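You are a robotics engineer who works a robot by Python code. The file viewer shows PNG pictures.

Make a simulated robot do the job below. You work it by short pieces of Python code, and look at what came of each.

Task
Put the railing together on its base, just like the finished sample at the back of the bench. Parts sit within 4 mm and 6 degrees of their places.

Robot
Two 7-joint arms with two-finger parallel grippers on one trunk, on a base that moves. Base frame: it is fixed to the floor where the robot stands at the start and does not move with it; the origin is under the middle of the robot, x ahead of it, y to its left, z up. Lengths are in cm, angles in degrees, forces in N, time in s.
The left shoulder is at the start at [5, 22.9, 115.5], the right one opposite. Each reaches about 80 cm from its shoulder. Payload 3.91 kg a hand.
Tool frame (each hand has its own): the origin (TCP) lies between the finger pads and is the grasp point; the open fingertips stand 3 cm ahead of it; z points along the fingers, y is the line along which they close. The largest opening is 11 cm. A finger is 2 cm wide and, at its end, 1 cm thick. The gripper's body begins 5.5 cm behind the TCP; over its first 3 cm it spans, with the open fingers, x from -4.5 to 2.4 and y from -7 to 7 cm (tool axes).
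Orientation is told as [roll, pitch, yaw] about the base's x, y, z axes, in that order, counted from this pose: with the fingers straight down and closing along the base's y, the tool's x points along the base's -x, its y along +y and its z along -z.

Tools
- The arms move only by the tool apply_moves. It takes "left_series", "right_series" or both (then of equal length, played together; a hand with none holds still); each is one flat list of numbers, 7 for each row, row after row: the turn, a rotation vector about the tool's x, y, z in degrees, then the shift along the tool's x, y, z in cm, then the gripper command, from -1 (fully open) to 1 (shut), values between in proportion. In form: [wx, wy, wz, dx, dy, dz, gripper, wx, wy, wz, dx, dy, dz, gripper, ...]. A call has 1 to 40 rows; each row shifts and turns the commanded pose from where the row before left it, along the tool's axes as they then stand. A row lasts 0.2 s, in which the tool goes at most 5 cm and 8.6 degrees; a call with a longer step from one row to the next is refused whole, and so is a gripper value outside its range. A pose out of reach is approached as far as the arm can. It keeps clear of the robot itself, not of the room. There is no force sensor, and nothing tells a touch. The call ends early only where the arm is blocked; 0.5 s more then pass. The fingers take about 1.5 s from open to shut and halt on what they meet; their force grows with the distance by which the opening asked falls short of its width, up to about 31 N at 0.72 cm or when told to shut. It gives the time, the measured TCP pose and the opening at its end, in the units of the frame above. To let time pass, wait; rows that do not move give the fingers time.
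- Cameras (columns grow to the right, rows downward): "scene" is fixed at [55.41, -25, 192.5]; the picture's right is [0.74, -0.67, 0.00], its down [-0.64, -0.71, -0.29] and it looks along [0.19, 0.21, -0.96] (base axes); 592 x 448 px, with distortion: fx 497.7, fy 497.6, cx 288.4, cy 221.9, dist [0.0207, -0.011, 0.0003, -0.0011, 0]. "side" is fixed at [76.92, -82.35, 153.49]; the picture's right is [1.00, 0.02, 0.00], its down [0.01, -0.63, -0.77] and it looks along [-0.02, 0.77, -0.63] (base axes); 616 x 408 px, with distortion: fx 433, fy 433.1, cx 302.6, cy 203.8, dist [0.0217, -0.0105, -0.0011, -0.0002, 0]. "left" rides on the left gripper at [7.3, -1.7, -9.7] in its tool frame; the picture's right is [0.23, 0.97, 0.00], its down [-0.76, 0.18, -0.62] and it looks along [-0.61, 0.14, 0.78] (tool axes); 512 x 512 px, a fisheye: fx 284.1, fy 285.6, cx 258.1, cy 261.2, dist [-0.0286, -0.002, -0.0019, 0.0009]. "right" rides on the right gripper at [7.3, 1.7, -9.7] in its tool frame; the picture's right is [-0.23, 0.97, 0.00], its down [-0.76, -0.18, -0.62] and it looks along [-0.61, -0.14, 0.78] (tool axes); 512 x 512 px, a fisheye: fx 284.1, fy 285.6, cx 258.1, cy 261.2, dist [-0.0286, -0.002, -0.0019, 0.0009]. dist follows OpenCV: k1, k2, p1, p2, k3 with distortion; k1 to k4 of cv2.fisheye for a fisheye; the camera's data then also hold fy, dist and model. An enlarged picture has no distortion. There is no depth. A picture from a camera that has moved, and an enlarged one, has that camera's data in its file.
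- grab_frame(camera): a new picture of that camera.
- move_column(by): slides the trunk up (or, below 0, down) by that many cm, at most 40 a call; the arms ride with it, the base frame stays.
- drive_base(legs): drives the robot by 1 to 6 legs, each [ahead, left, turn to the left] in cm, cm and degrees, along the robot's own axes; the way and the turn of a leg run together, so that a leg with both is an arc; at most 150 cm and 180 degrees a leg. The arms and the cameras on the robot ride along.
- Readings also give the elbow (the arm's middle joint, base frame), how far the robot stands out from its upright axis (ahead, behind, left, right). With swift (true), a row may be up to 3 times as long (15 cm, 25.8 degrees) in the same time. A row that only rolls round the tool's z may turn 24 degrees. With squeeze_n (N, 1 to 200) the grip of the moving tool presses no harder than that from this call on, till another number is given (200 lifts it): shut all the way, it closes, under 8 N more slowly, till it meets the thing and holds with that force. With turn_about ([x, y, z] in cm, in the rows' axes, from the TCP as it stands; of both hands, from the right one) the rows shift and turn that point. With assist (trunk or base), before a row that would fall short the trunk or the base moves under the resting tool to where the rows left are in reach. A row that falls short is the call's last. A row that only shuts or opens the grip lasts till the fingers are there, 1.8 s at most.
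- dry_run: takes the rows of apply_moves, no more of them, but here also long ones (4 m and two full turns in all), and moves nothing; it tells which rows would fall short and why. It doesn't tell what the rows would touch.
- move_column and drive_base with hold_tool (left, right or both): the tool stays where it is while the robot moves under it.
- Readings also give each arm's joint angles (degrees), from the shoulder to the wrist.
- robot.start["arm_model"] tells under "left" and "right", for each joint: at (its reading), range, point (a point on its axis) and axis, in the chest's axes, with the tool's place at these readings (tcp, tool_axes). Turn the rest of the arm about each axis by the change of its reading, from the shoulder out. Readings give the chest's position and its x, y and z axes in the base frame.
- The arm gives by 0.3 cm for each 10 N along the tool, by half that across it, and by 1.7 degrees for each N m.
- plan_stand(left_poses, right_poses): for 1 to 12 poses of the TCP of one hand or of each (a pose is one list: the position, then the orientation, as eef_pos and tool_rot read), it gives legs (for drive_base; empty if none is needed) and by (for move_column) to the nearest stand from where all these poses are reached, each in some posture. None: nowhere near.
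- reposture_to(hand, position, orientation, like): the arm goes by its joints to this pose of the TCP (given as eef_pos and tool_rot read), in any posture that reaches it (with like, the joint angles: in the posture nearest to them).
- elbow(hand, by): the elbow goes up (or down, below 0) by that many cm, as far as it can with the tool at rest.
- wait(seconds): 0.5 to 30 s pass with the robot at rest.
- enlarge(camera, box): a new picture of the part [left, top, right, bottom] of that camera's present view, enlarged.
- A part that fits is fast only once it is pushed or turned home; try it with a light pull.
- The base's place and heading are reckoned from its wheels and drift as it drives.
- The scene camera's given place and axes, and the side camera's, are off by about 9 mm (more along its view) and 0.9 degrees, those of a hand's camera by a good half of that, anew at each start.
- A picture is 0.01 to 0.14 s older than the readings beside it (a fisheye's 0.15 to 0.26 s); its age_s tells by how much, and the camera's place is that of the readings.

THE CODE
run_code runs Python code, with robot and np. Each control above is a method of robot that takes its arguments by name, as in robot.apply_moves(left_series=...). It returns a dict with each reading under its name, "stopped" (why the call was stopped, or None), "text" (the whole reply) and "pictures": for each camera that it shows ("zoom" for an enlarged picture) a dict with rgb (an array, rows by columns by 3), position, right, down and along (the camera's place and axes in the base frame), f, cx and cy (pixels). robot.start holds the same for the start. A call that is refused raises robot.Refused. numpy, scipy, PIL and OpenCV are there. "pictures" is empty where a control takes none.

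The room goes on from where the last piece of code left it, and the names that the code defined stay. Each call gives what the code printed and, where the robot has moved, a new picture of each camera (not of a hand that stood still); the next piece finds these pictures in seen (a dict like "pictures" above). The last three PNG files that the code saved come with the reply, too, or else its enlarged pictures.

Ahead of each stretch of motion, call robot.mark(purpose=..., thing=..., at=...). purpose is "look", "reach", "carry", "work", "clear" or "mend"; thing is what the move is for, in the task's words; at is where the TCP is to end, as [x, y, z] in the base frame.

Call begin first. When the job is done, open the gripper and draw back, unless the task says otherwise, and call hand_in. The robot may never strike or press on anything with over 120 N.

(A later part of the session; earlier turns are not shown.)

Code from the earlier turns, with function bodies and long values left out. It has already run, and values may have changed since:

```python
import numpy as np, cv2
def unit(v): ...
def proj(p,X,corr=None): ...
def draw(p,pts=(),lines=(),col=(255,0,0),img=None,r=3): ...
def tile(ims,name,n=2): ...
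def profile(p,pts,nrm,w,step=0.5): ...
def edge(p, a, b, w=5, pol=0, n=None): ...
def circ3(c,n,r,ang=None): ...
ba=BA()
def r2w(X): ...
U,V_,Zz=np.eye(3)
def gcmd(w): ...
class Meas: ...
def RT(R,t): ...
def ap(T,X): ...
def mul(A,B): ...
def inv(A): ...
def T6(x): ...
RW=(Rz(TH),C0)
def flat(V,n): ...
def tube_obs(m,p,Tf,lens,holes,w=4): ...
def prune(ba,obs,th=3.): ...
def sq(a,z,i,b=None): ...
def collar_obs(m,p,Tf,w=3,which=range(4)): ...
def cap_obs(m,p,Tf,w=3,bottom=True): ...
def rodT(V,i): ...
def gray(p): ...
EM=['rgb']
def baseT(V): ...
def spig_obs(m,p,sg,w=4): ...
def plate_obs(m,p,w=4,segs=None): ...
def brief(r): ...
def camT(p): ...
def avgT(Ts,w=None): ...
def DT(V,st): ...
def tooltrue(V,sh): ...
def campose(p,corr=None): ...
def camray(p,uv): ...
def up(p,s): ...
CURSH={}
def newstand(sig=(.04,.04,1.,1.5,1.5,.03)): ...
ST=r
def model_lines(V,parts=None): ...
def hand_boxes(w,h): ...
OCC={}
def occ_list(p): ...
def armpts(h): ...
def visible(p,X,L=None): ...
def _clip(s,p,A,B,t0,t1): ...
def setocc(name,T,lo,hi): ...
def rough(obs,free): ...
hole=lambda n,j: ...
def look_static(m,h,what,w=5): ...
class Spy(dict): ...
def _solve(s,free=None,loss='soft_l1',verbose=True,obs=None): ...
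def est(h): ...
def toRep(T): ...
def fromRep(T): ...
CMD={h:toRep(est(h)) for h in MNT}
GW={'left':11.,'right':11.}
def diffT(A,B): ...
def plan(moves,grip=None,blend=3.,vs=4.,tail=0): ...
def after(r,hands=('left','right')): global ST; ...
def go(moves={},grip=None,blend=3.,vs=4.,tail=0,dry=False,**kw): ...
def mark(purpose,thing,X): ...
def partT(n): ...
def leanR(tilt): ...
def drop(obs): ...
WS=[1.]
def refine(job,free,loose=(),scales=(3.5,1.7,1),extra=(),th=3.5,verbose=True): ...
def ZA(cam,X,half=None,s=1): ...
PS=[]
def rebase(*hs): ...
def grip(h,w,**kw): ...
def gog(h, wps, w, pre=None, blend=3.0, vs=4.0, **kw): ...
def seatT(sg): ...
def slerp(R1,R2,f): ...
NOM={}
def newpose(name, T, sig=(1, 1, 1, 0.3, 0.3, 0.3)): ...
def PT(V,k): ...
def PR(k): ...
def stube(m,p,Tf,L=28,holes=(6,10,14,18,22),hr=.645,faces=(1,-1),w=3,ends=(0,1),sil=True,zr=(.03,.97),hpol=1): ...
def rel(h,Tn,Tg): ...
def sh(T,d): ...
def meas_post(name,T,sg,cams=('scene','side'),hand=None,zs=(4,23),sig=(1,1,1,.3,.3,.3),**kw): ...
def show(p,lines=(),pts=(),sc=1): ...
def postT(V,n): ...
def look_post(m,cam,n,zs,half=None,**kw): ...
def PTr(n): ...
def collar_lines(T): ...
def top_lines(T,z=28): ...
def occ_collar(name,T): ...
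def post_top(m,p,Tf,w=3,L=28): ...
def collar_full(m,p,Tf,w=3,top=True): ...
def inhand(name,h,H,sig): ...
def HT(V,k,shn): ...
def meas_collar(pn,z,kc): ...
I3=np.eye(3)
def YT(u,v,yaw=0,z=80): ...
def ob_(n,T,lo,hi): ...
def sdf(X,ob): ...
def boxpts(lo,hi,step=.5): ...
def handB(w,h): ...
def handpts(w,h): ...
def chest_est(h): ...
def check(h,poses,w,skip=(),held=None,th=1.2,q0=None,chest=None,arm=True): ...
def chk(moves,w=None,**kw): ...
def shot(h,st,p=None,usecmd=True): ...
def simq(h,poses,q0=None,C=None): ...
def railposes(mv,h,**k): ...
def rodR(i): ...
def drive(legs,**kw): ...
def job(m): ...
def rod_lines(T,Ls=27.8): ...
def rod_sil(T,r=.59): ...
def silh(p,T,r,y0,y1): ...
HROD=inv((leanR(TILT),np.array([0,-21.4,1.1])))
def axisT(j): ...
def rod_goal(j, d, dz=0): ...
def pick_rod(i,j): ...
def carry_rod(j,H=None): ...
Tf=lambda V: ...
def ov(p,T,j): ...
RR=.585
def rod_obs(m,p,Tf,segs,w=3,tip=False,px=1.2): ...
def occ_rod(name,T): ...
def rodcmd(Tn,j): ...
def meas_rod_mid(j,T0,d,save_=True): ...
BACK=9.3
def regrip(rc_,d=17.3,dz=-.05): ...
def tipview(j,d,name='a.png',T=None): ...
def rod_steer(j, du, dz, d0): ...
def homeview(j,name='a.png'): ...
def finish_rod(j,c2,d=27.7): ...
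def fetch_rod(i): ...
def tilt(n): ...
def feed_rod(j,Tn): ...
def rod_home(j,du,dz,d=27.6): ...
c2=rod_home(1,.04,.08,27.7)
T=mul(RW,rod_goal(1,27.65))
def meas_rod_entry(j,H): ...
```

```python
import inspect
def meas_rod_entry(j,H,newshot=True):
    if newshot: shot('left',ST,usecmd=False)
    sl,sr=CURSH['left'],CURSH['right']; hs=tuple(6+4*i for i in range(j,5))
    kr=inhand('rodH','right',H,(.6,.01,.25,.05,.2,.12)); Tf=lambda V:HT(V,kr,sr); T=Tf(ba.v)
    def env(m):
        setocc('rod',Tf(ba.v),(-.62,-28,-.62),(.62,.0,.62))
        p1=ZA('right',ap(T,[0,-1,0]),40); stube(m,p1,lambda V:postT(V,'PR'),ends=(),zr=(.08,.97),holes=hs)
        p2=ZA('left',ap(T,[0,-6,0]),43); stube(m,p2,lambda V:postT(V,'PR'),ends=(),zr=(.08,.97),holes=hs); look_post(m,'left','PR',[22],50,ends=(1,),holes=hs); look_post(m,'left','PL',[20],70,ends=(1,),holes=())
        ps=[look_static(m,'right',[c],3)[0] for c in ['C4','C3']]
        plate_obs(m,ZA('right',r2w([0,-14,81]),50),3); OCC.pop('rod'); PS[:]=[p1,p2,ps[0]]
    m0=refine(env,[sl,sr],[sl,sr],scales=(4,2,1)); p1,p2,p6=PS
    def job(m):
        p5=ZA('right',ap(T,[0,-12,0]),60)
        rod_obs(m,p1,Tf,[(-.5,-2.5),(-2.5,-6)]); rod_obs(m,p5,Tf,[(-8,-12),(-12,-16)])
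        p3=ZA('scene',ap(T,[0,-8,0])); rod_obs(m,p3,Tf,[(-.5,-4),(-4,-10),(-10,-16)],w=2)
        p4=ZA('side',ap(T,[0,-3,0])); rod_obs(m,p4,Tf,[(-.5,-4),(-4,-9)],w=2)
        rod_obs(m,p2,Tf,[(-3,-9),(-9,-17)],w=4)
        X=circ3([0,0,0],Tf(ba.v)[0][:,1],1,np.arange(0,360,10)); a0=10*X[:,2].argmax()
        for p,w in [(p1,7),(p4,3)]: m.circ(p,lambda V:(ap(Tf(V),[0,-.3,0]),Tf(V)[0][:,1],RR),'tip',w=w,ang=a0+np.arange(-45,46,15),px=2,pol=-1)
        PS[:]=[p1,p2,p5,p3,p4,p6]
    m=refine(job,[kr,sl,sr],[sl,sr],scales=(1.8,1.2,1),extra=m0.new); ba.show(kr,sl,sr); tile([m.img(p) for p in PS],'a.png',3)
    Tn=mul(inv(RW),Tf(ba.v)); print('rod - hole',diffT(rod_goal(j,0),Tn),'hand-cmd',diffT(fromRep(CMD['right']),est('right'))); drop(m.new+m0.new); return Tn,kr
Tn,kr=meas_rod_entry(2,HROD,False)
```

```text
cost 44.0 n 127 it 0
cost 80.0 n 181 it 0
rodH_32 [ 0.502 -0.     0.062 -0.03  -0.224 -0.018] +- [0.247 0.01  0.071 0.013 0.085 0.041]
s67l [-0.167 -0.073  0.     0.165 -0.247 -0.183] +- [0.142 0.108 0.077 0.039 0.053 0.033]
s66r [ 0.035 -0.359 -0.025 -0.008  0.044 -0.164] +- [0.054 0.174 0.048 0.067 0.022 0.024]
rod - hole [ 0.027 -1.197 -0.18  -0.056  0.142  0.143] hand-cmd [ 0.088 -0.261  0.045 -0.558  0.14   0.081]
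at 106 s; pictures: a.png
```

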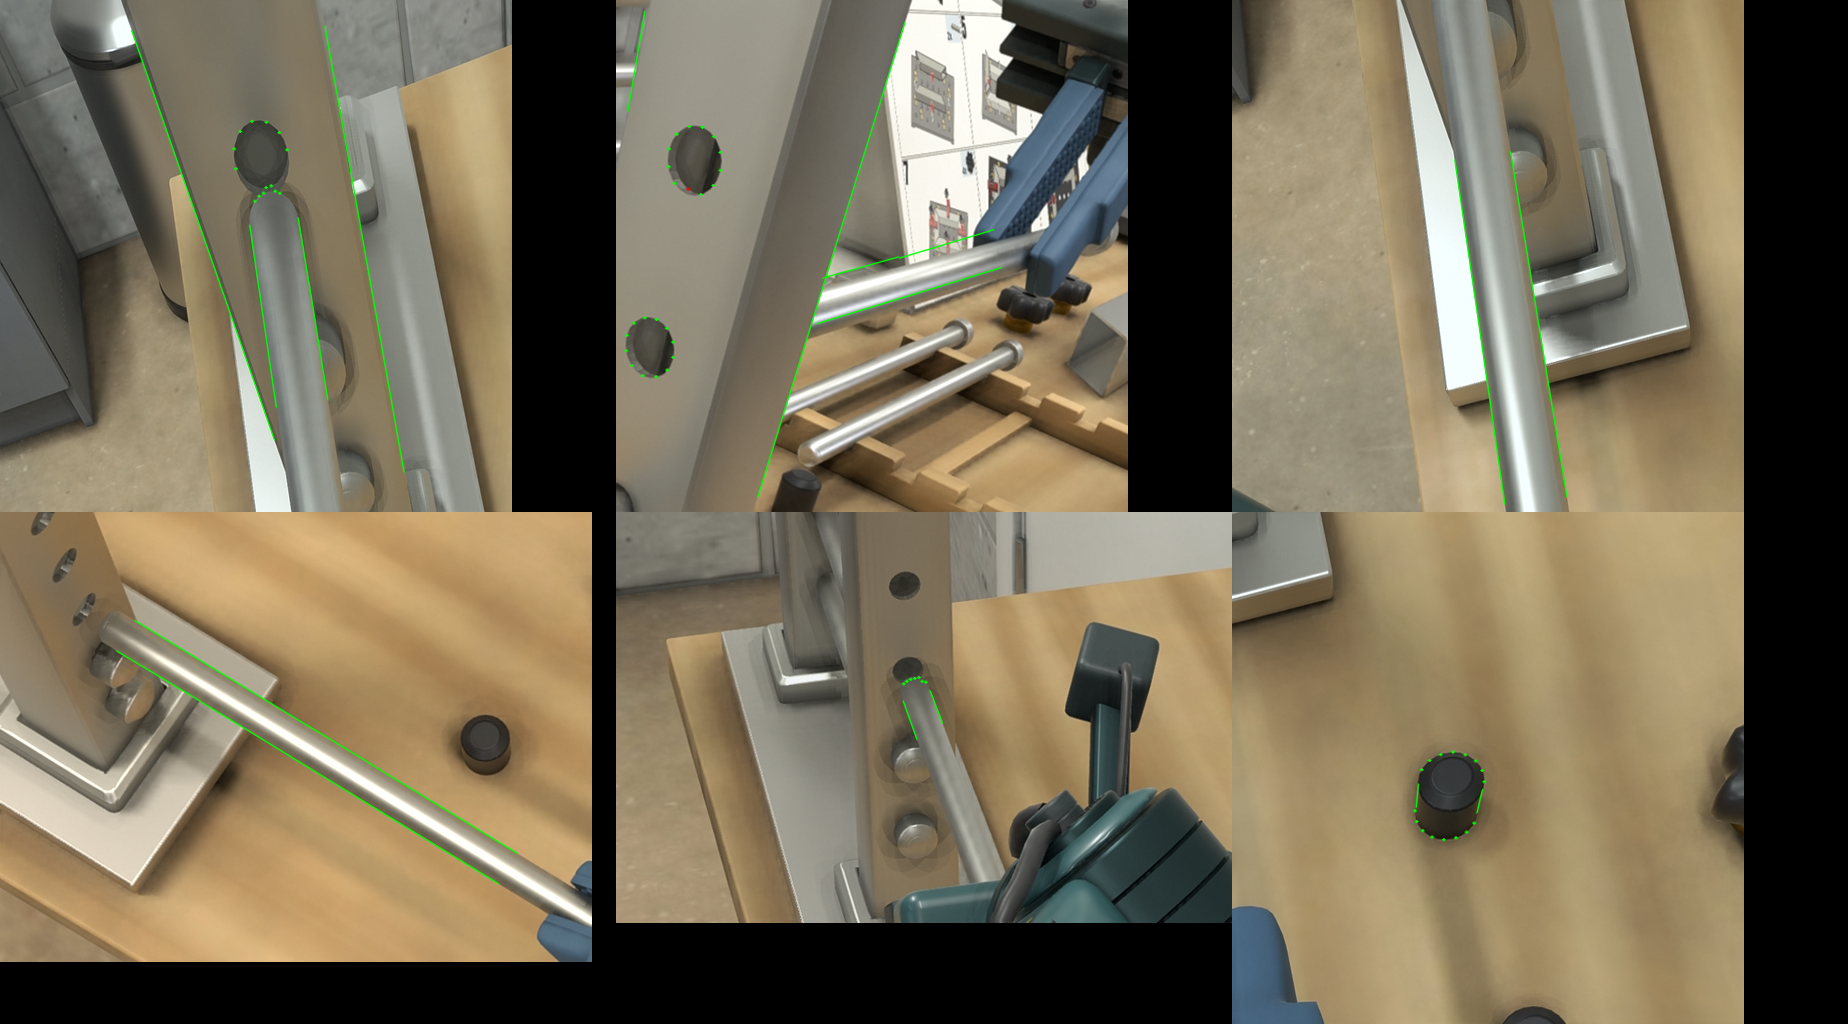

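```python
def rod_pair(m,p,Tf,y0,y1,W=22):
    # shift/tilt both silhouettes together to find the rod, then refine each edge
    S=[proj(p,l) for l in silh(p,Tf(ba.v),RR,y0,y1)]; Ls=silh(p,Tf(ba.v),RR,y0,y1); n=60; s=np.linspace(0,1,n); EM[0]='log'; Ms=[]; oks=[]; H_,W_=p['rgb'].shape[:2]
    d=unit(S[0][1]-S[0][0]); nr=np.array([d[1],-d[0]])
    for L,(a,b) in zip(Ls,S):
        X=L[0]+s[:,None]*(L[1]-L[0]); pts=proj(p,X); o,I,G=profile(p,pts,np.tile(nr,(n,1)),W); Ms.append(np.minimum(np.sqrt(np.linalg.norm(G,axis=2)),4.5))
        oks.append(visible(p,X+[0,0,.25])&visible(p,X-[0,0,.25])&(pts.min(1)>8)&(pts[:,0]<W_-8)&(pts[:,1]<H_-8))
    ok=oks[0]&oks[1]
    if ok.sum()<8: EM[0]='rgb'; return
    best=(-1,)
    for oa in np.arange(-W,W+.1,.5):
        for ob in np.arange(max(-W,oa-9),min(W,oa+9)+.1,.5):
            k=np.round((oa+(ob-oa)*s[ok]-o[0])/.5).astype(int); i=np.where(ok)[0]; sc=np.sqrt(Ms[0][i,k].mean()*Ms[1][i,k].mean())
            if sc>best[0]: best=(sc,oa,ob)
    _,oa,ob=best; i0,i1=np.where(ok)[0][[0,-1]]
    for L in Ls:
        e=[proj(p,L[0]+s[i]*(L[1]-L[0]))+nr*(oa+(ob-oa)*s[i]) for i in (i0,i1)]
        ba.ob('cyl',p,edge(p,e[0],e[1],2),lambda V:(ap(Tf(V),[0,y0,0]),ap(Tf(V),[0,y1,0]),RR),m._sig(p,L[0],.9),'rodpair'); m.new.append(ba.obs[-1])
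    EM[0]='rgb'
def meas_rod_entry(j,H,newshot=True):
    if newshot: shot('left',ST,usecmd=False)
    sl,sr=CURSH['left'],CURSH['right']; hs=tuple(6+4*i for i in range(j,5))
    # in-hand correction is about the grasp point
    Hg=mul(H,(I3,np.array([0,-20.,0]))); kr=inhand('rodH','right',Hg,(.4,.01,.2,.05,.15,.15)); Tf=lambda V:mul(HT(V,kr,sr),(I3,np.array([0,20.,0]))); T=Tf(ba.v)
    def env(m):
        setocc('rod',Tf(ba.v),(-.62,-28,-.62),(.62,.0,.62))
        p1=ZA('right',ap(T,[0,-1,0]),40); stube(m,p1,lambda V:postT(V,'PR'),ends=(),zr=(.08,.97),holes=hs)
        p2=ZA('left',ap(T,[0,-9,0]),43); stube(m,p2,lambda V:postT(V,'PR'),ends=(),zr=(.08,.97),holes=hs); look_post(m,'left','PR',[22],50,ends=(1,),holes=hs); look_post(m,'left','PL',[20],70,ends=(1,),holes=())
        look_static(m,'left',['C01'],3)
        ps=[look_static(m,'right',[c],3)[0] for c in ['C4','C3']]; look_static(m,'right',['rail:-11'],3)
        plate_obs(m,ZA('right',r2w([0,-14,81]),50),3); OCC.pop('rod'); PS[:]=[p1,p2,ps[0]]
    m0=refine(env,[sl,sr],[sl,sr],scales=(4,2,1)); p1,p2,p6=PS
    def job(m):
        p5=ZA('right',ap(T,[0,-12,0]),60)
        rod_obs(m,p1,Tf,[(-.5,-2.5),(-2.5,-6)]); rod_obs(m,p5,Tf,[(-8,-12),(-12,-16)])
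        p3=ZA('scene',ap(T,[0,-8,0])); rod_obs(m,p3,Tf,[(-.5,-4),(-4,-10),(-10,-16)],w=2)
        p4=ZA('side',ap(T,[0,-3,0])); rod_obs(m,p4,Tf,[(-.5,-4),(-4,-9)],w=2)
        rod_pair(m,p2,Tf,-3,-17,W=20 if WS[0]>1.5 else 6)
        X=circ3([0,0,0],Tf(ba.v)[0][:,1],1,np.arange(0,360,10)); a0=10*X[:,2].argmax()
        if WS[0]<1.5:
          for p,w in [(p1,7),(p4,3)]: m.circ(p,lambda V:(ap(Tf(V),[0,-.3,0]),Tf(V)[0][:,1],RR),'tip',w=w,ang=a0+np.arange(-45,46,15),px=2,pol=-1)
        PS[:]=[p1,p2,p5,p3,p4,p6]
    m=refine(job,[kr,sl,sr],[sl,sr],scales=(1.8,1.2,1),extra=m0.new); ba.show(kr,sl,sr); tile([m.img(p) for p in PS],'a.png',3)
    Tn=mul(inv(RW),Tf(ba.v)); print('rod - hole',diffT(rod_goal(j,0),Tn),'hand-cmd',diffT(fromRep(CMD['right']),est('right'))); drop(m.new+m0.new); return Tn,kr
Tn,kr=meas_rod_entry(2,HROD,False)
```

```text
cost 51.1 n 176 it 0
cost 81.0 n 226 it 0
rodH_33 [ 0.377 -0.     0.019 -0.032 -0.021 -0.344] +- [0.159 0.01  0.068 0.015 0.071 0.044]
s67l [ 0.106  0.037 -0.058  0.125 -0.149 -0.23 ] +- [0.086 0.065 0.077 0.025 0.035 0.036]
s66r [ 0.196 -0.03   0.016 -0.168  0.124 -0.099] +- [0.046 0.091 0.042 0.039 0.019 0.022]
rod - hole [ 0.057 -1.041 -0.417  0.148  0.277  0.195] hand-cmd [ 0.168 -0.314 -0.119 -0.229  0.276  0.177]
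at 106 s; pictures: a.png
```

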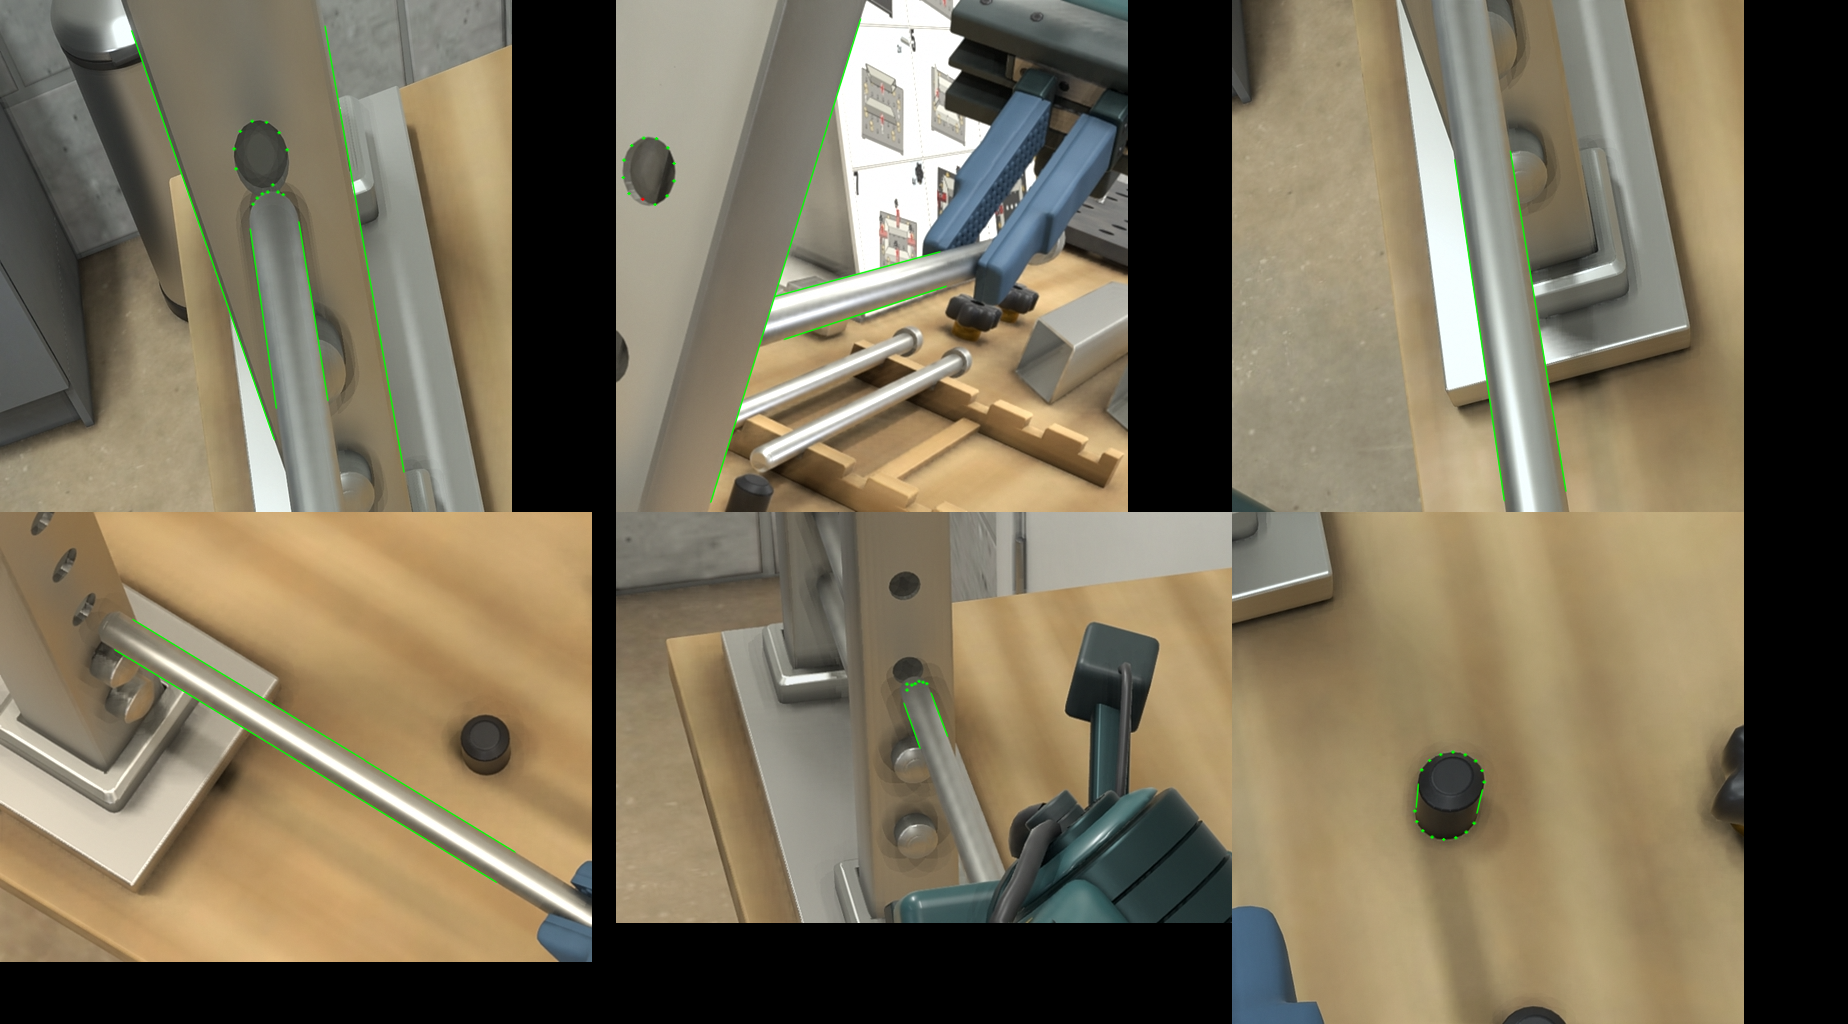

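```python
T=mul(RW,Tn)
def ov2(p,T,j): return draw(p,lines=[l for y in (-1,-5,-9,-13,-16) for l in silh(p,T,RR,y,y-1)]+[ap(T,circ3([0,-.3,0],V_,RR)),ap(T,circ3([0,0,0],V_,.35))],img=draw(p,lines=[ap(postT(ba.v,'PR'),circ3([0,-2,6+4*j],V_,.645))],col=(0,255,0)))
ps=[ZA('left',ap(T,[0,-11,0]),26,1.7),ZA('right',ap(T,[0,-.3,0]),16,1.7),ZA('scene',ap(T,[0,-.3,0]),14,1.45),ZA('side',ap(T,[0,-.3,0]),14,1.4)]
tile([ov2(p,T,2) for p in ps],'a.png'); tile([p['rgb'] for p in ps],'b.png')
```

```text
at 106 s; pictures: a.png, b.png
```

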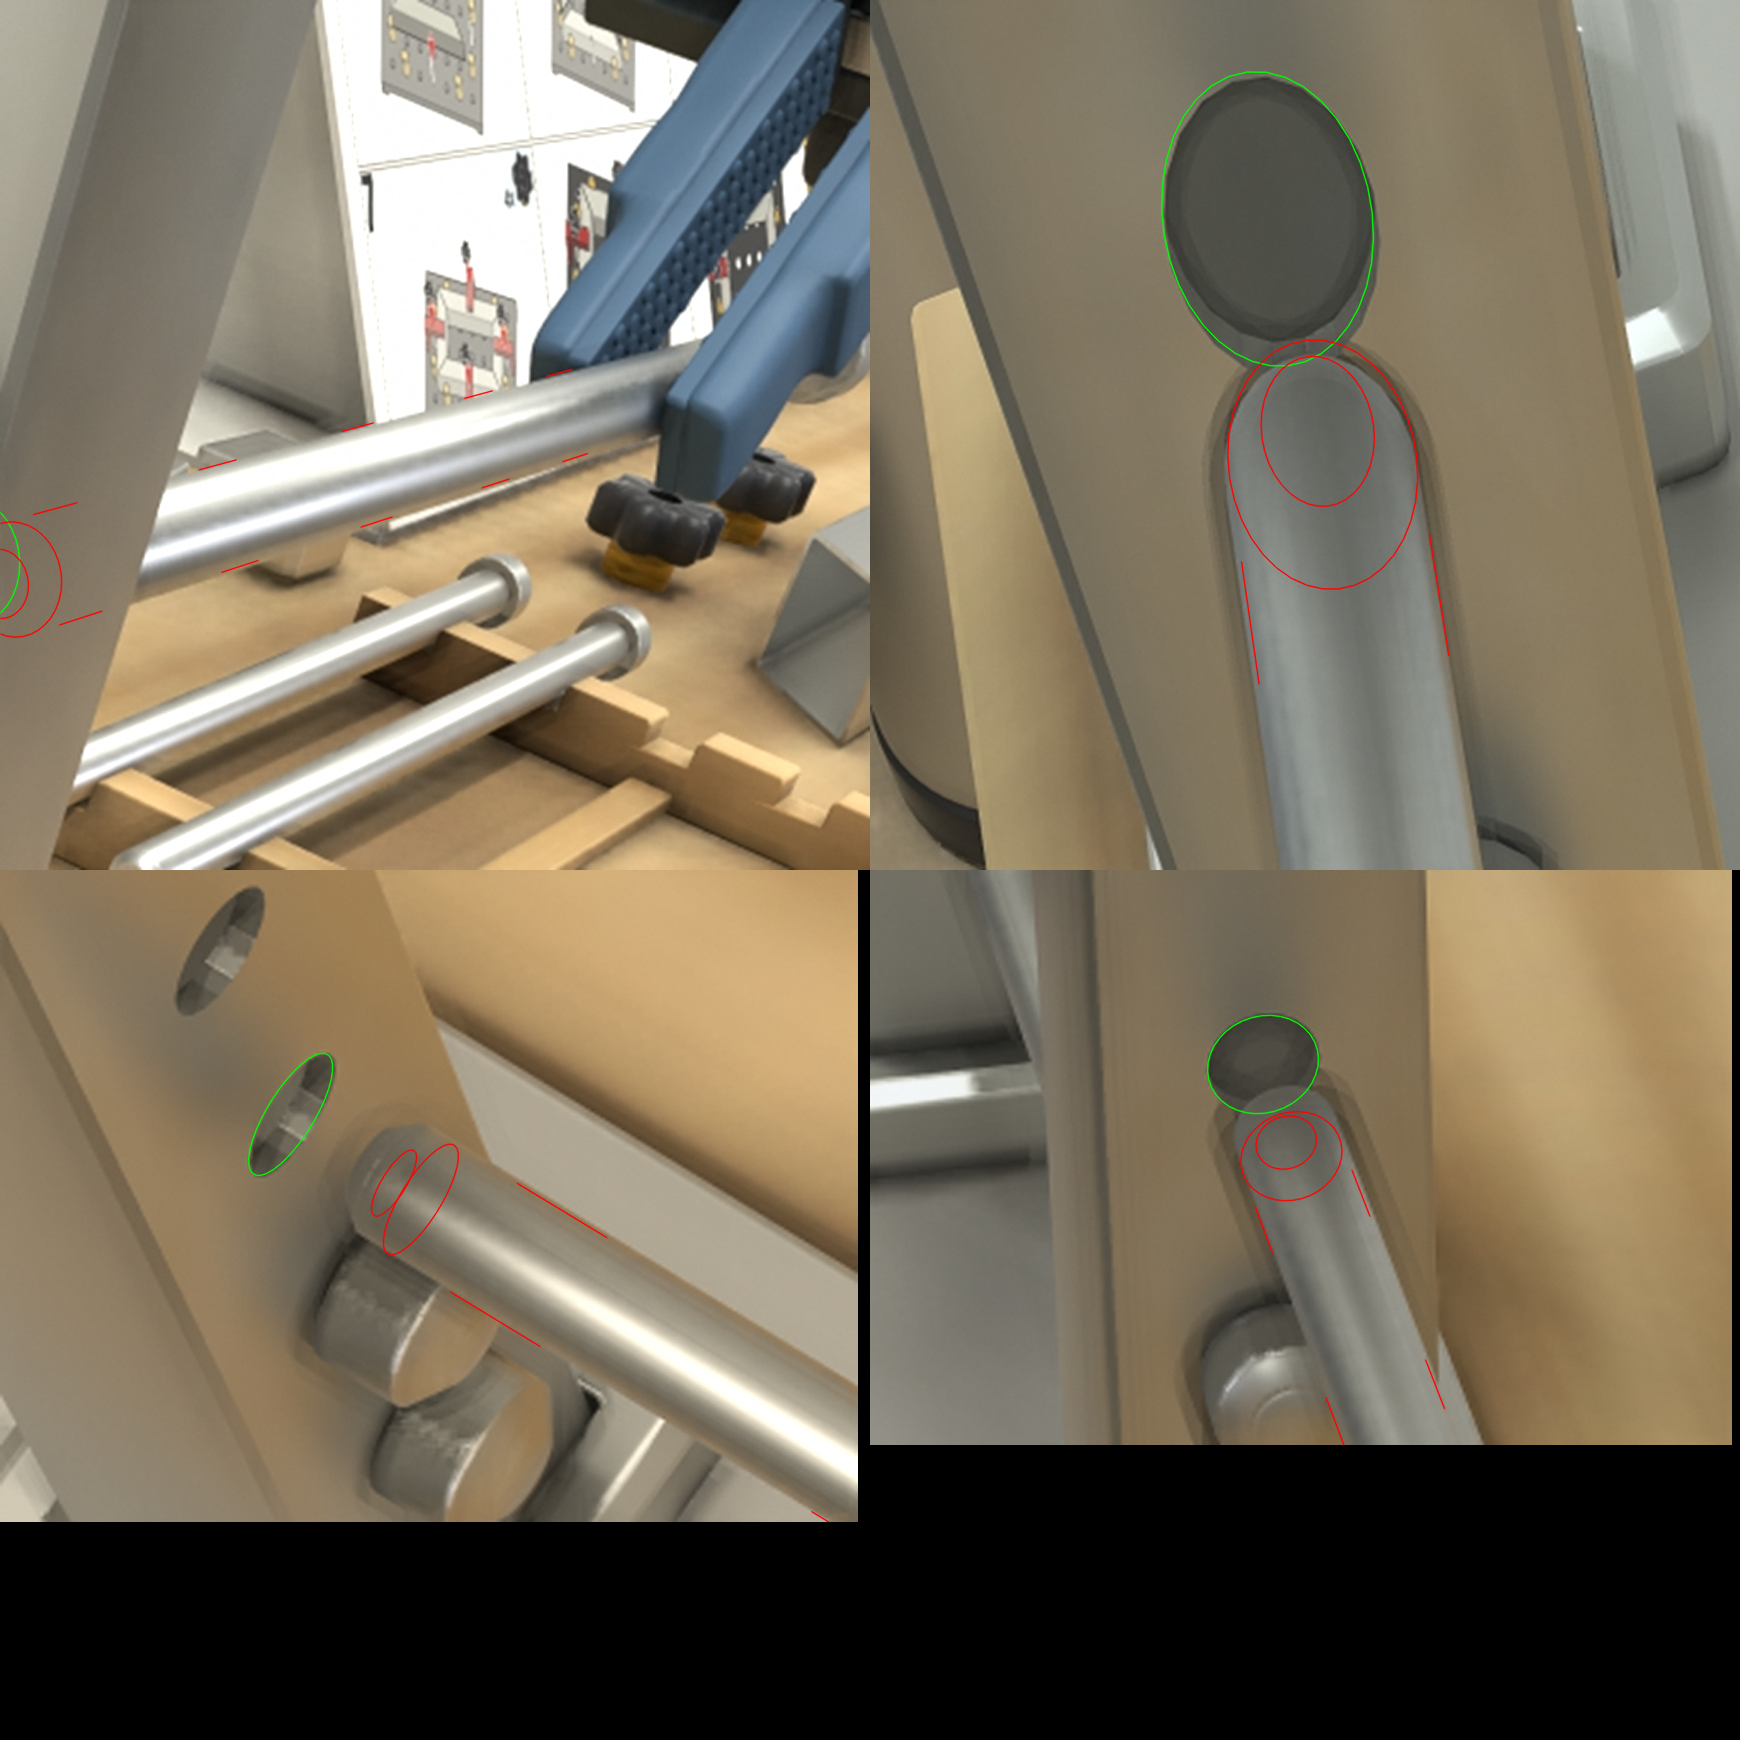

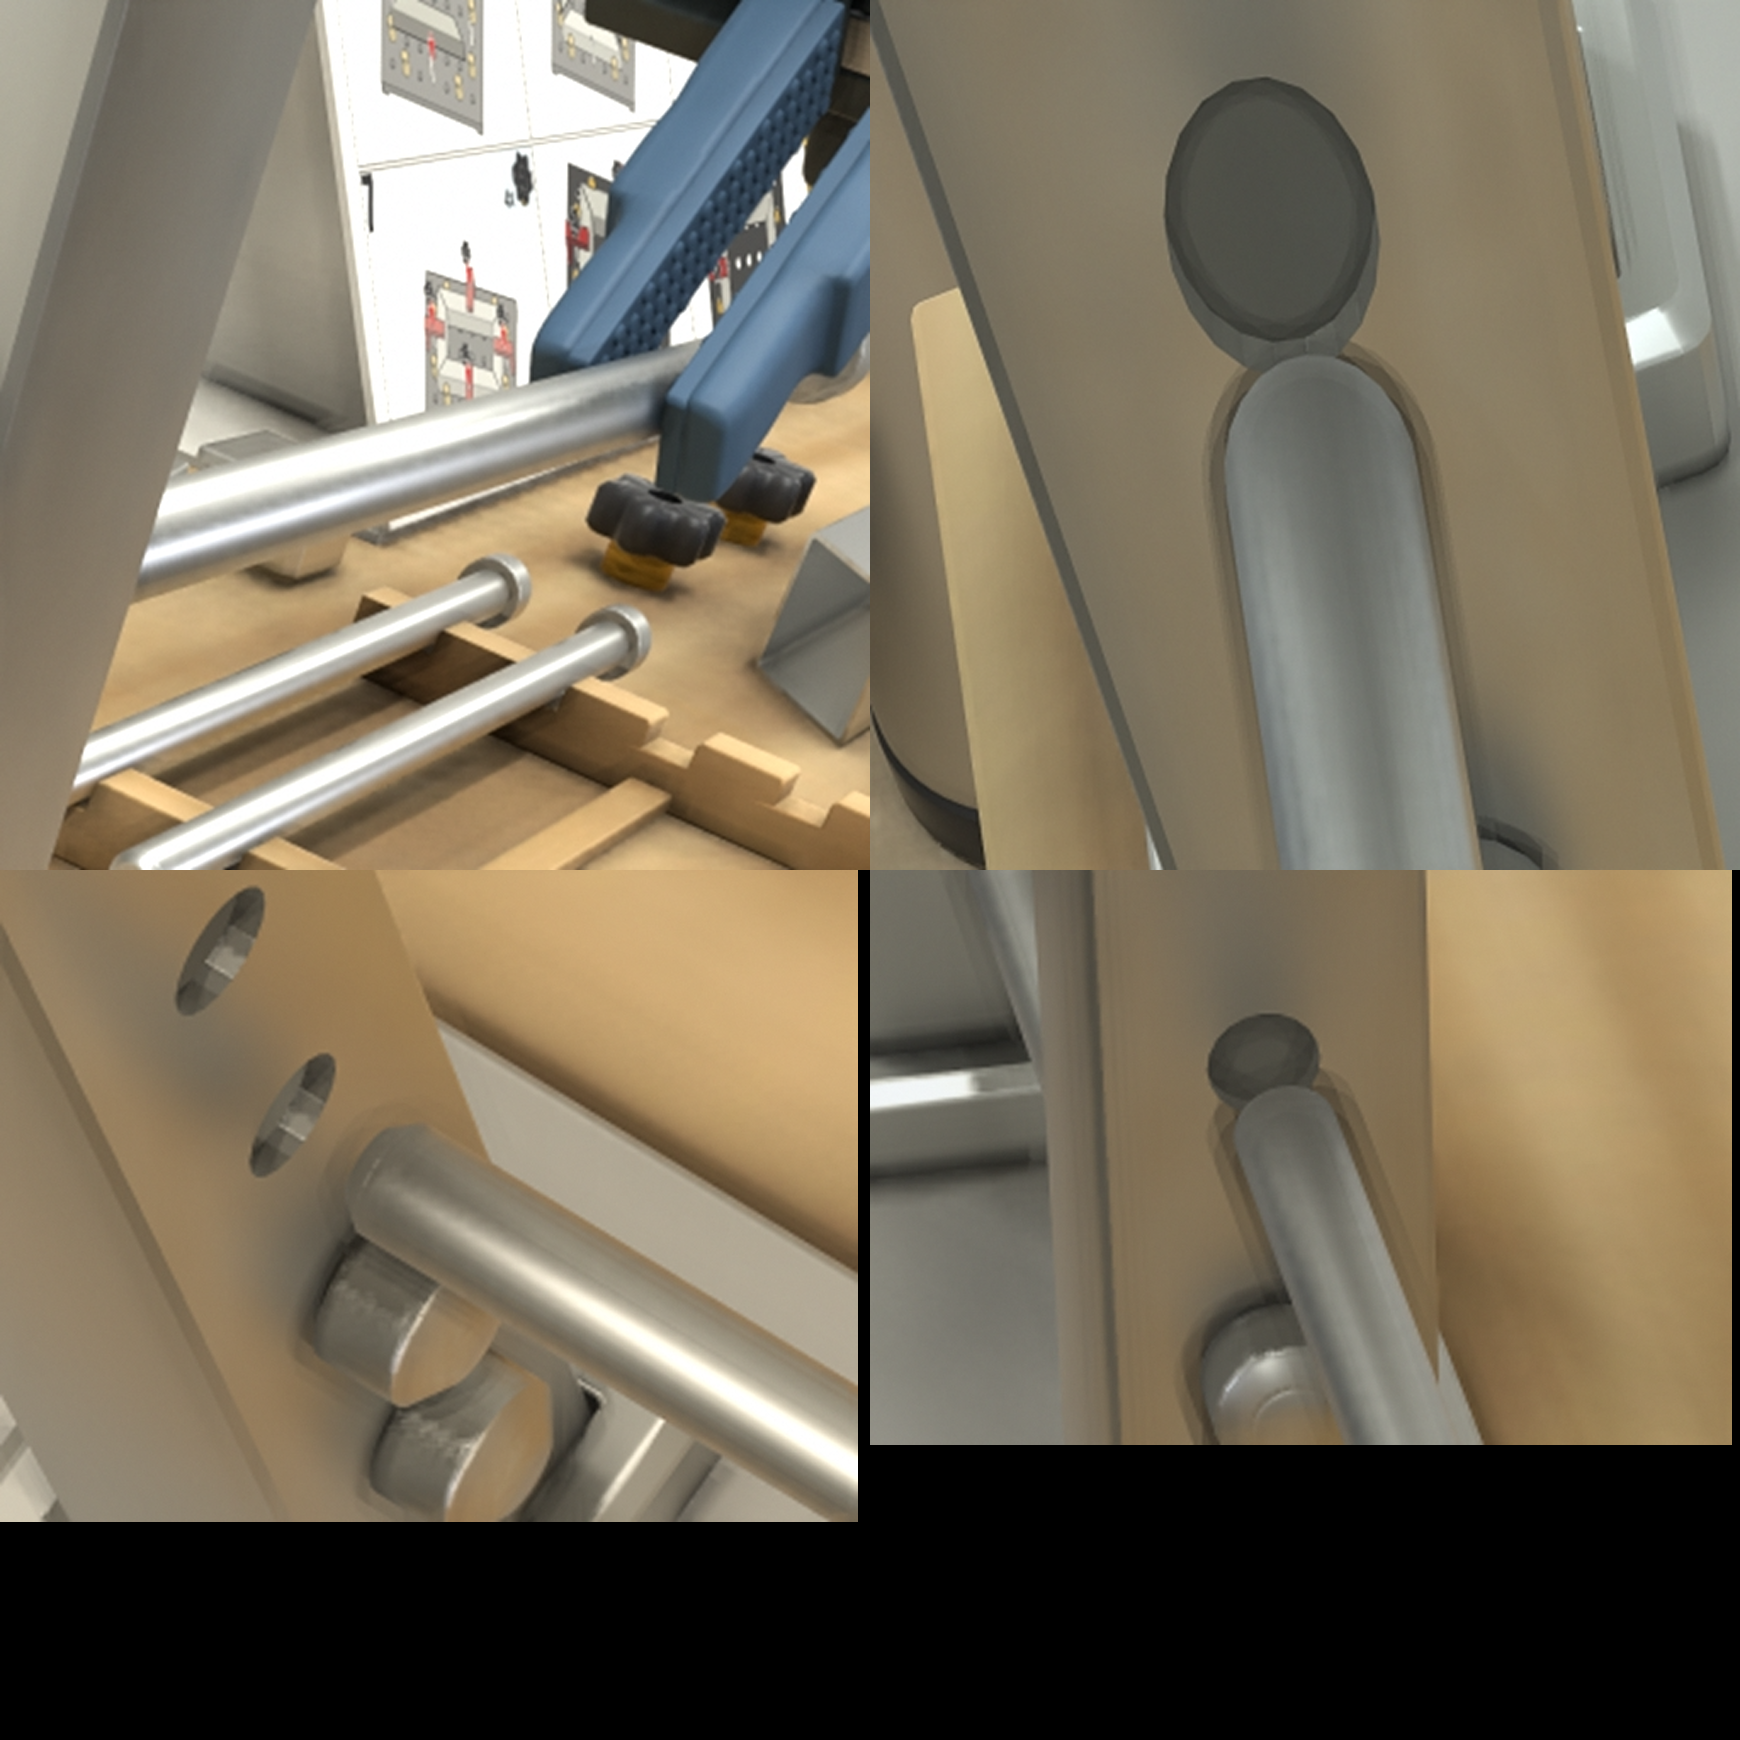

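```python
def settle(hands=('left','right')):
    r=robot.wait(seconds=.5); global ST; ST=r
    for h in hands: shot(h,r,usecmd=False)
settle(); print(diffT(fromRep(CMD['right']),est('right')))
Tn,kr=meas_rod_entry(2,HROD,False)
def check_entry(Tn,j):
    T=mul(RW,Tn); ps=[ZA('left',ap(T,[0,-11,0]),26,1.3),ZA('right',ap(T,[0,-.3,0]),16,1.3),ZA('scene',ap(T,[0,-.3,0]),14,1.15),ZA('side',ap(T,[0,-.3,0]),14,1.1)]
    tile([ov2(p,T,j) for p in ps],'b.png')
check_entry(Tn,2)
```

```text
[ 0.049 -0.181 -0.05  -0.189  0.082  0.023]
cost 51.3 n 175 it 0
cost 67.5 n 225 it 0
rodH_34 [ 0.357 -0.     0.076 -0.027 -0.045 -0.358] +- [0.157 0.01  0.067 0.015 0.069 0.044]
s68l [ 0.105  0.031 -0.074  0.115 -0.139 -0.236] +- [0.086 0.065 0.076 0.025 0.035 0.036]
s69r [ 0.118  0.023 -0.018  0.202  0.096  0.232] +- [0.046 0.091 0.043 0.039 0.019 0.022]
rod - hole [ 0.042 -0.623 -0.341  0.191  0.145  0.2  ] hand-cmd [ 0.144  0.127 -0.046 -0.166  0.144  0.124]
at 107 s; pictures: scene, side, a.png, b.png
```

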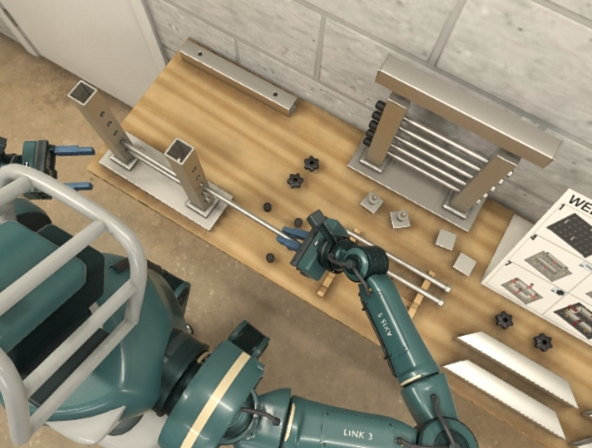

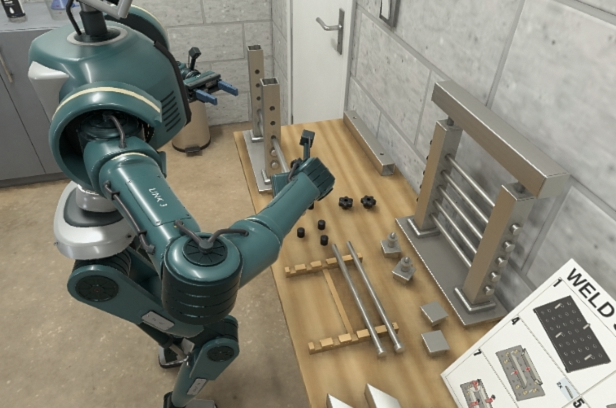

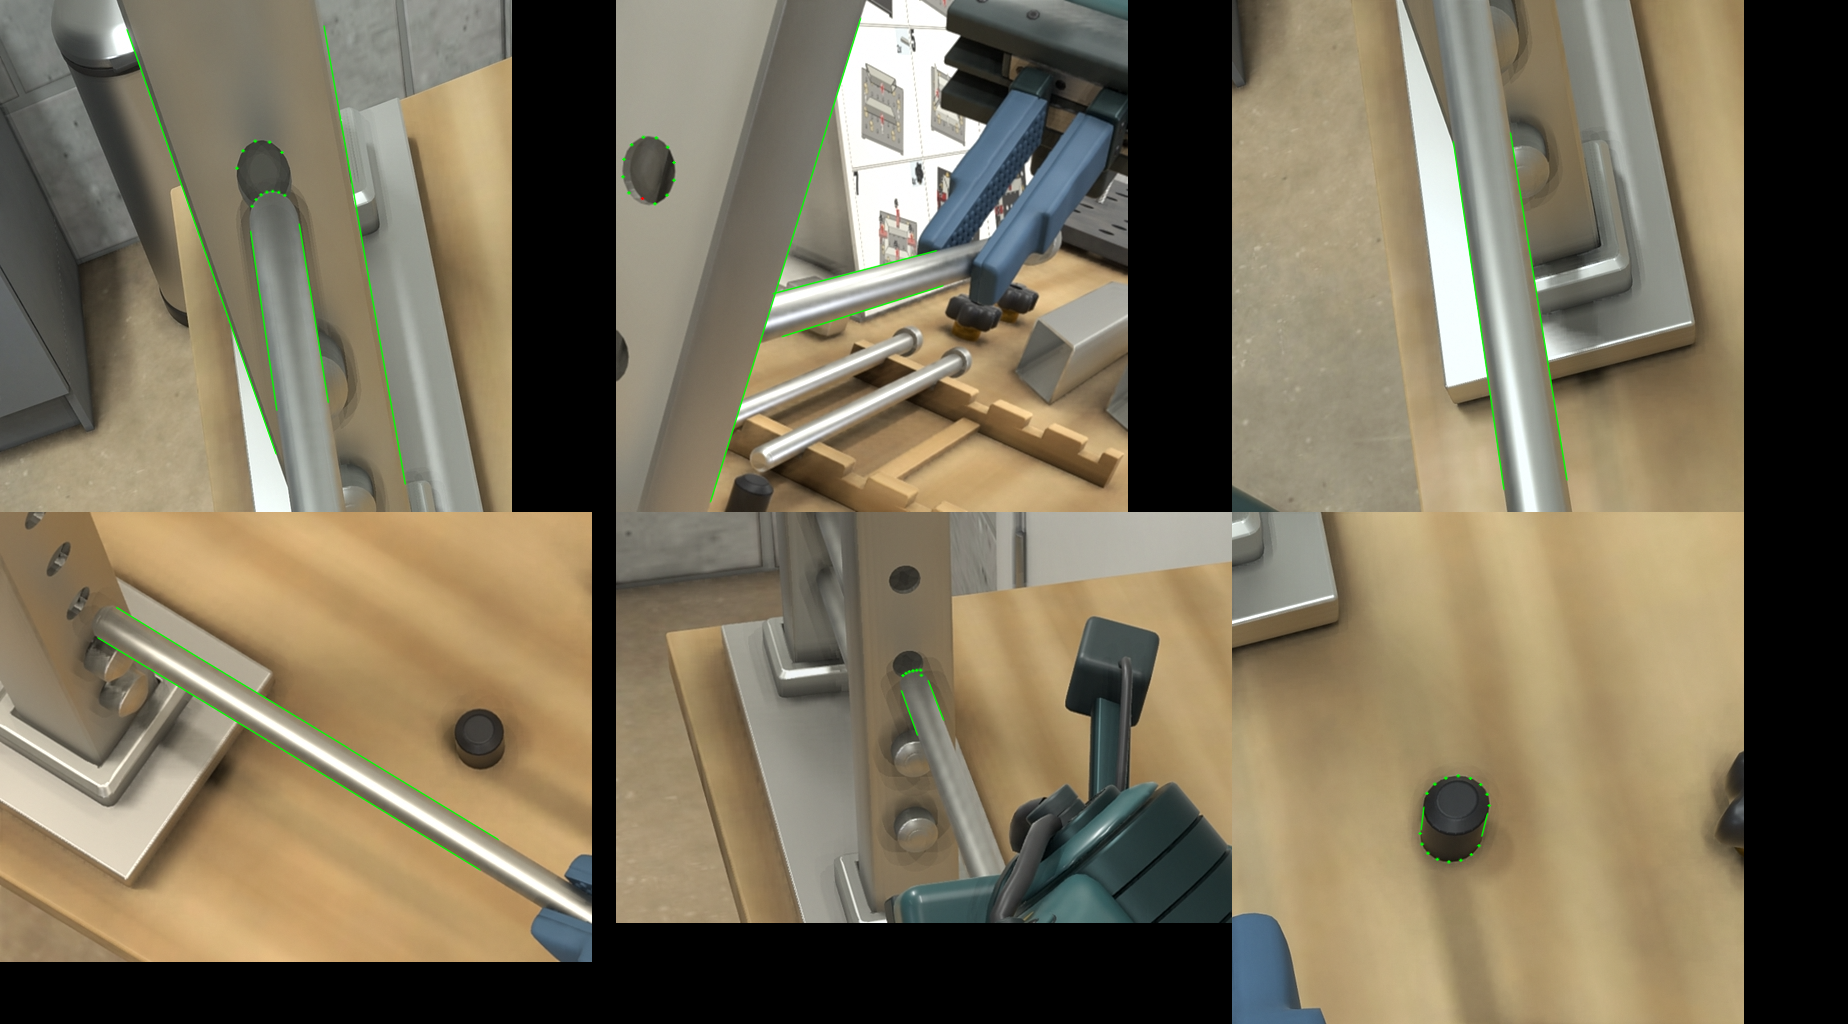

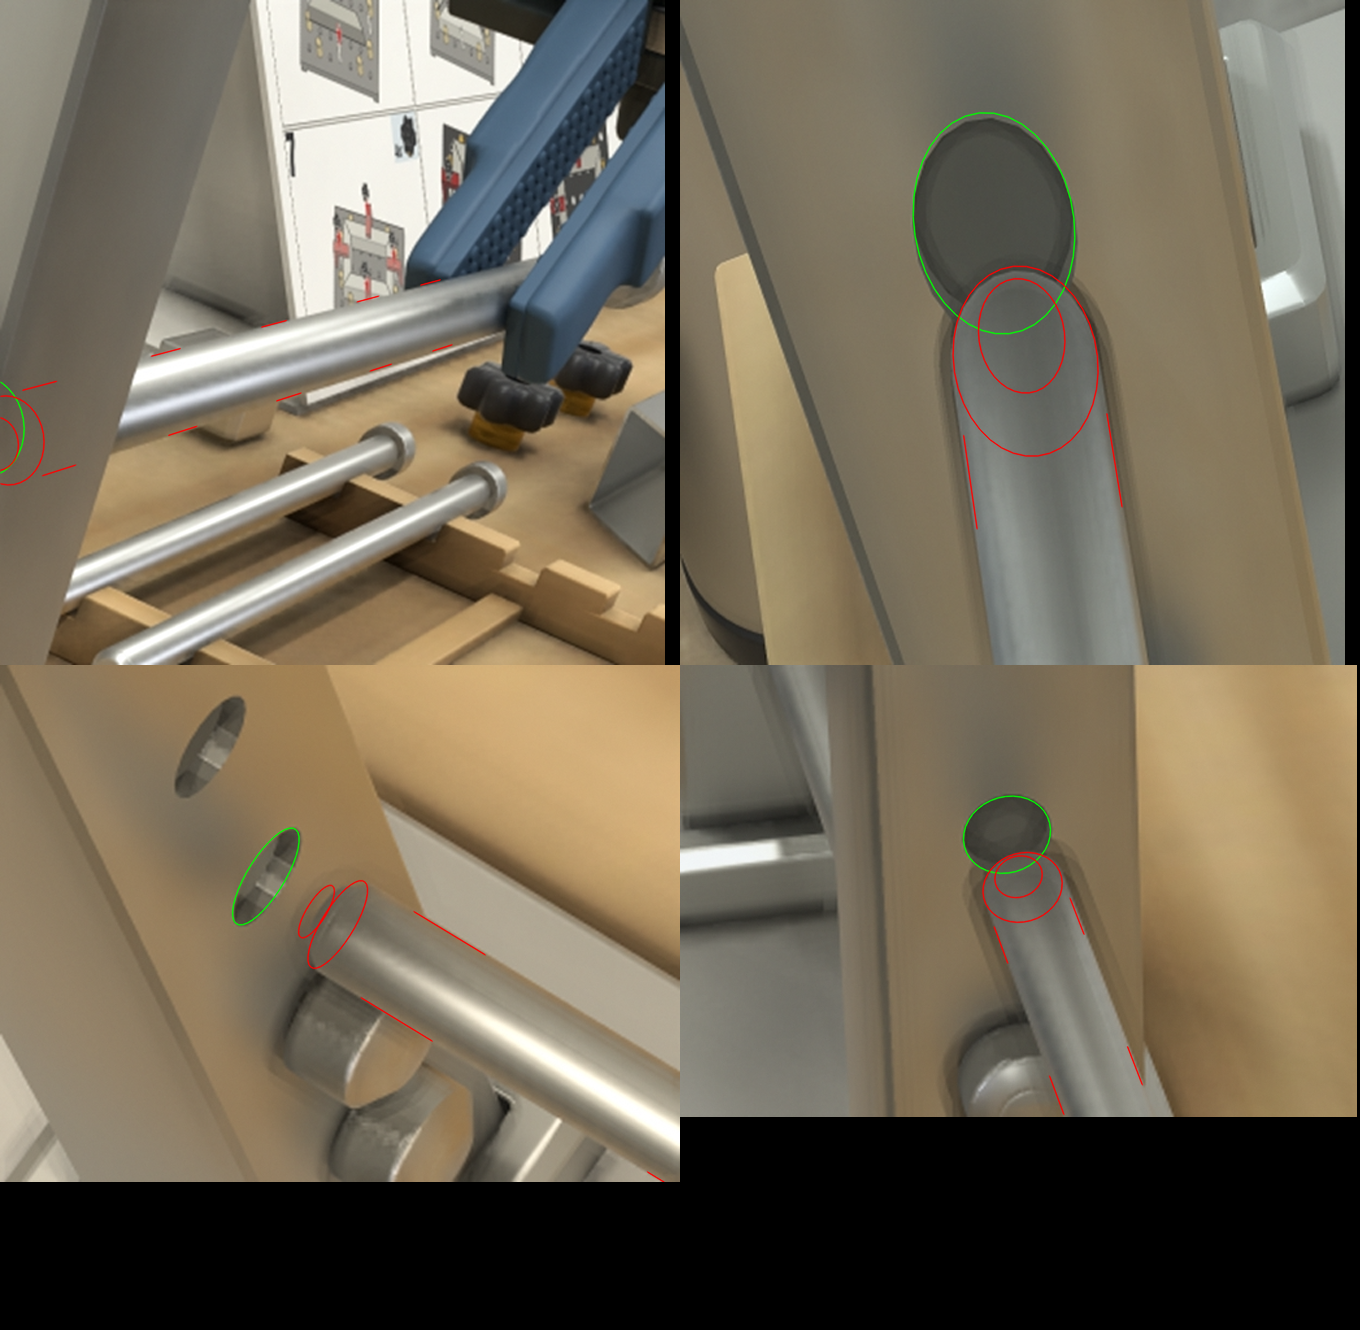

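```python
def gog(h,wps,w,pre=None,blend=3.,vs=4.,tail=1,**kw):
    pl=plan({h:wps},{h:pre} if pre is not None else None,blend,vs,tail); rows=np.vstack([pl[h][0],[0,0,0,0,0,0,gcmd(w)]]); s=[float(x) for x in rows.ravel()]
    d=robot.dry_run(**{h+'_series':s})
    if d['text']!='every row is in reach': print('DRY',d['text']); return
    r=robot.apply_moves(**{h+'_series':s},**kw); CMD[h]=pl[h][1][-1]; GW[h]=w; after(r,[h]); return r
def tipview(j,d,name='a.png',T=None):
    T=mul(RW,T or rod_goal(j,d)); ims=[]
    for c in ['scene','side','left']:
        p=ZA(c,ap(T,[0,-.5,0]),14 if c!='left' else 40,1.)
        im=draw(p,lines=[ap(postT(ba.v,'PL'),circ3([0,-2,6+4*j],V_,.645))],col=(0,255,0))
        ims.append(draw(p,lines=[l for y in (-.8,-2) for l in silh(p,T,RR,y,y-.5)]+[ap(T,circ3([0,-.3,0],V_,RR)),ap(T,circ3([0,0,0],V_,.35))],img=im))
    tile(ims,name,3)
def meas_rod_mid(j,T0,d):
    sl=CURSH['left']; hs=tuple(6+4*i for i in range(j+1,5)); L=d-4.3
    k=newpose('rod',T0,(1.,.01,1.,.3,.3,.3)); Tf=lambda V:PT(V,k); T=NOM[k]
    def env(m):
        for z in (22,8): look_post(m,'left','PR',[z],50,ends=(1,),zr=(.08,.97),holes=hs)
        look_post(m,'left','PL',[20],70,ends=(1,),holes=()); look_static(m,'left',['C01'],3); look_static(m,'left',['rail:-11'],3)
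    m0=refine(env,[sl],[sl],scales=(4,2,1),verbose=False)
    ba.con(lambda V:ap(inv(mul(RW,axisT(j))),ap(Tf(V),[0,-d+3.9,0]))[[0,2]]-[0,-.05],.04,'pivot'); c=ba.obs.pop()
    def job(m):
        PS[:]=[]; segs=[(-.5,-L/3),(-L/3,-2*L/3),(-2*L/3,-L)]
        p=ZA('left',ap(T,[0,-L/2,0]),80)
        for a,b in [(-.5,-L/2),(-L/2,-L+1.5)]: rod_pair(m,p,Tf,a,b,W=16 if WS[0]>1.5 else 5)
        PS.append(p)
        p=ZA('scene',ap(T,[0,-L/2,0])); rod_obs(m,p,Tf,segs,w=2); PS.append(p)
        p=ZA('side',ap(T,[0,-L/2,0])); rod_obs(m,p,Tf,segs,w=2); PS.append(p)
        X=circ3([0,0,0],Tf(ba.v)[0][:,1],1,np.arange(0,360,10)); a0=10*X[:,2].argmax()
        if WS[0]<1.5: m.circ(p,lambda V:(ap(Tf(V),[0,-.3,0]),Tf(V)[0][:,1],RR),'tip',w=3,ang=a0+np.arange(-45,46,15),px=2,pol=-1)
    m=refine(job,[k],scales=(2.,1.2,1),extra=[c]); tile([m.img(p) for p in PS],'a.png',3); drop(m.new+m0.new)
    print('left',ba.v[sl]); print('rod - axis',diffT(rod_goal(j,d),PR(k)),'sd',ba.sd[k]); return PR(k)
def feed_rod(j,Tn):
    rc_=rodcmd(Tn,j); C=mul(inv(est('right')),fromRep(CMD['right'])); hc_=lambda d,dz=0: mul(mul(rod_goal(j,d,dz),inv(HROD)),C)
    mark('work','rod',hc_(27.7-BACK)[1])
    go({'right':[rc_(-.35)+(.3,),rc_(1.0)+(.5,)]},blend=.1)
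    assert tilt('PR')<.3
    gog('right',[rc_(3.2)+(1.2,),rc_(4.4)+(.7,),rc_(17.3)+(2.5,)],2.7,blend=.2)
    assert tilt('PR')<.3
    gog('right',[hc_(17.3-BACK,-.06)+(3.,)],0)
    go({'right':[hc_(21.3-BACK,-.08)+(1.5,)]},tail=2); shot('left',ST,usecmd=False)
    tilt('PR'); Tm=meas_rod_mid(j,rod_goal(j,21.3),21.3); tipview(j,21.3,'b.png',Tm); return Tm
Tm=feed_rod(2,Tn)
```

```text
t 108.1 stopped None chest z 115.6
  right [ -0.07 -33.3   96.83] act-cmd [ 0.03  0.   -0.05  0.    0.17  0.15] w 1.13 q [85, 69, -97, 125, -60, 43, -53] elb [-18. -71. 114.]
PR tilt [ 0.02  0.   -0.21]
t 111.0 stopped None chest z 115.2
  right [ -0.1  -17.02  96.84] act-cmd [ 0.03 -0.01 -0.03  0.06  0.18  0.18] w 2.74 q [92, 38, -105, 121, -86, 28, -13] elb [ -5. -60. 116.]
PR tilt [ 0.01  0.   -0.11]
t 112.9 stopped None chest z 115.56
  right [ -0.14 -26.36  96.43] act-cmd [-0.   -0.   -0.02 -0.08  0.1   0.05] w 1.72 q [87, 57, -102, 126, -71, 35, -37] elb [-12. -68. 114.]
t 114.2 stopped None chest z 115.46
  right [ -0.11 -22.38  96.41] act-cmd [ 0.04 -0.02 -0.02 -0.06  0.03 -0.06] w 1.69 q [90, 49, -104, 124, -78, 30, -26] elb [ -9. -65. 115.]
PR tilt [ 0.01 -0.01 -0.16]
cost 13.0 n 33 it 0
left [ 0.051  0.077  0.029  0.071 -0.184 -0.224]
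rod - axis [ 0.174 -0.128  0.127  0.52   0.001 -0.347] sd [0.154 0.01  0.149 0.027 0.104 0.029]
at 114 s; pictures: scene, right, left, side, a.png, b.png
```

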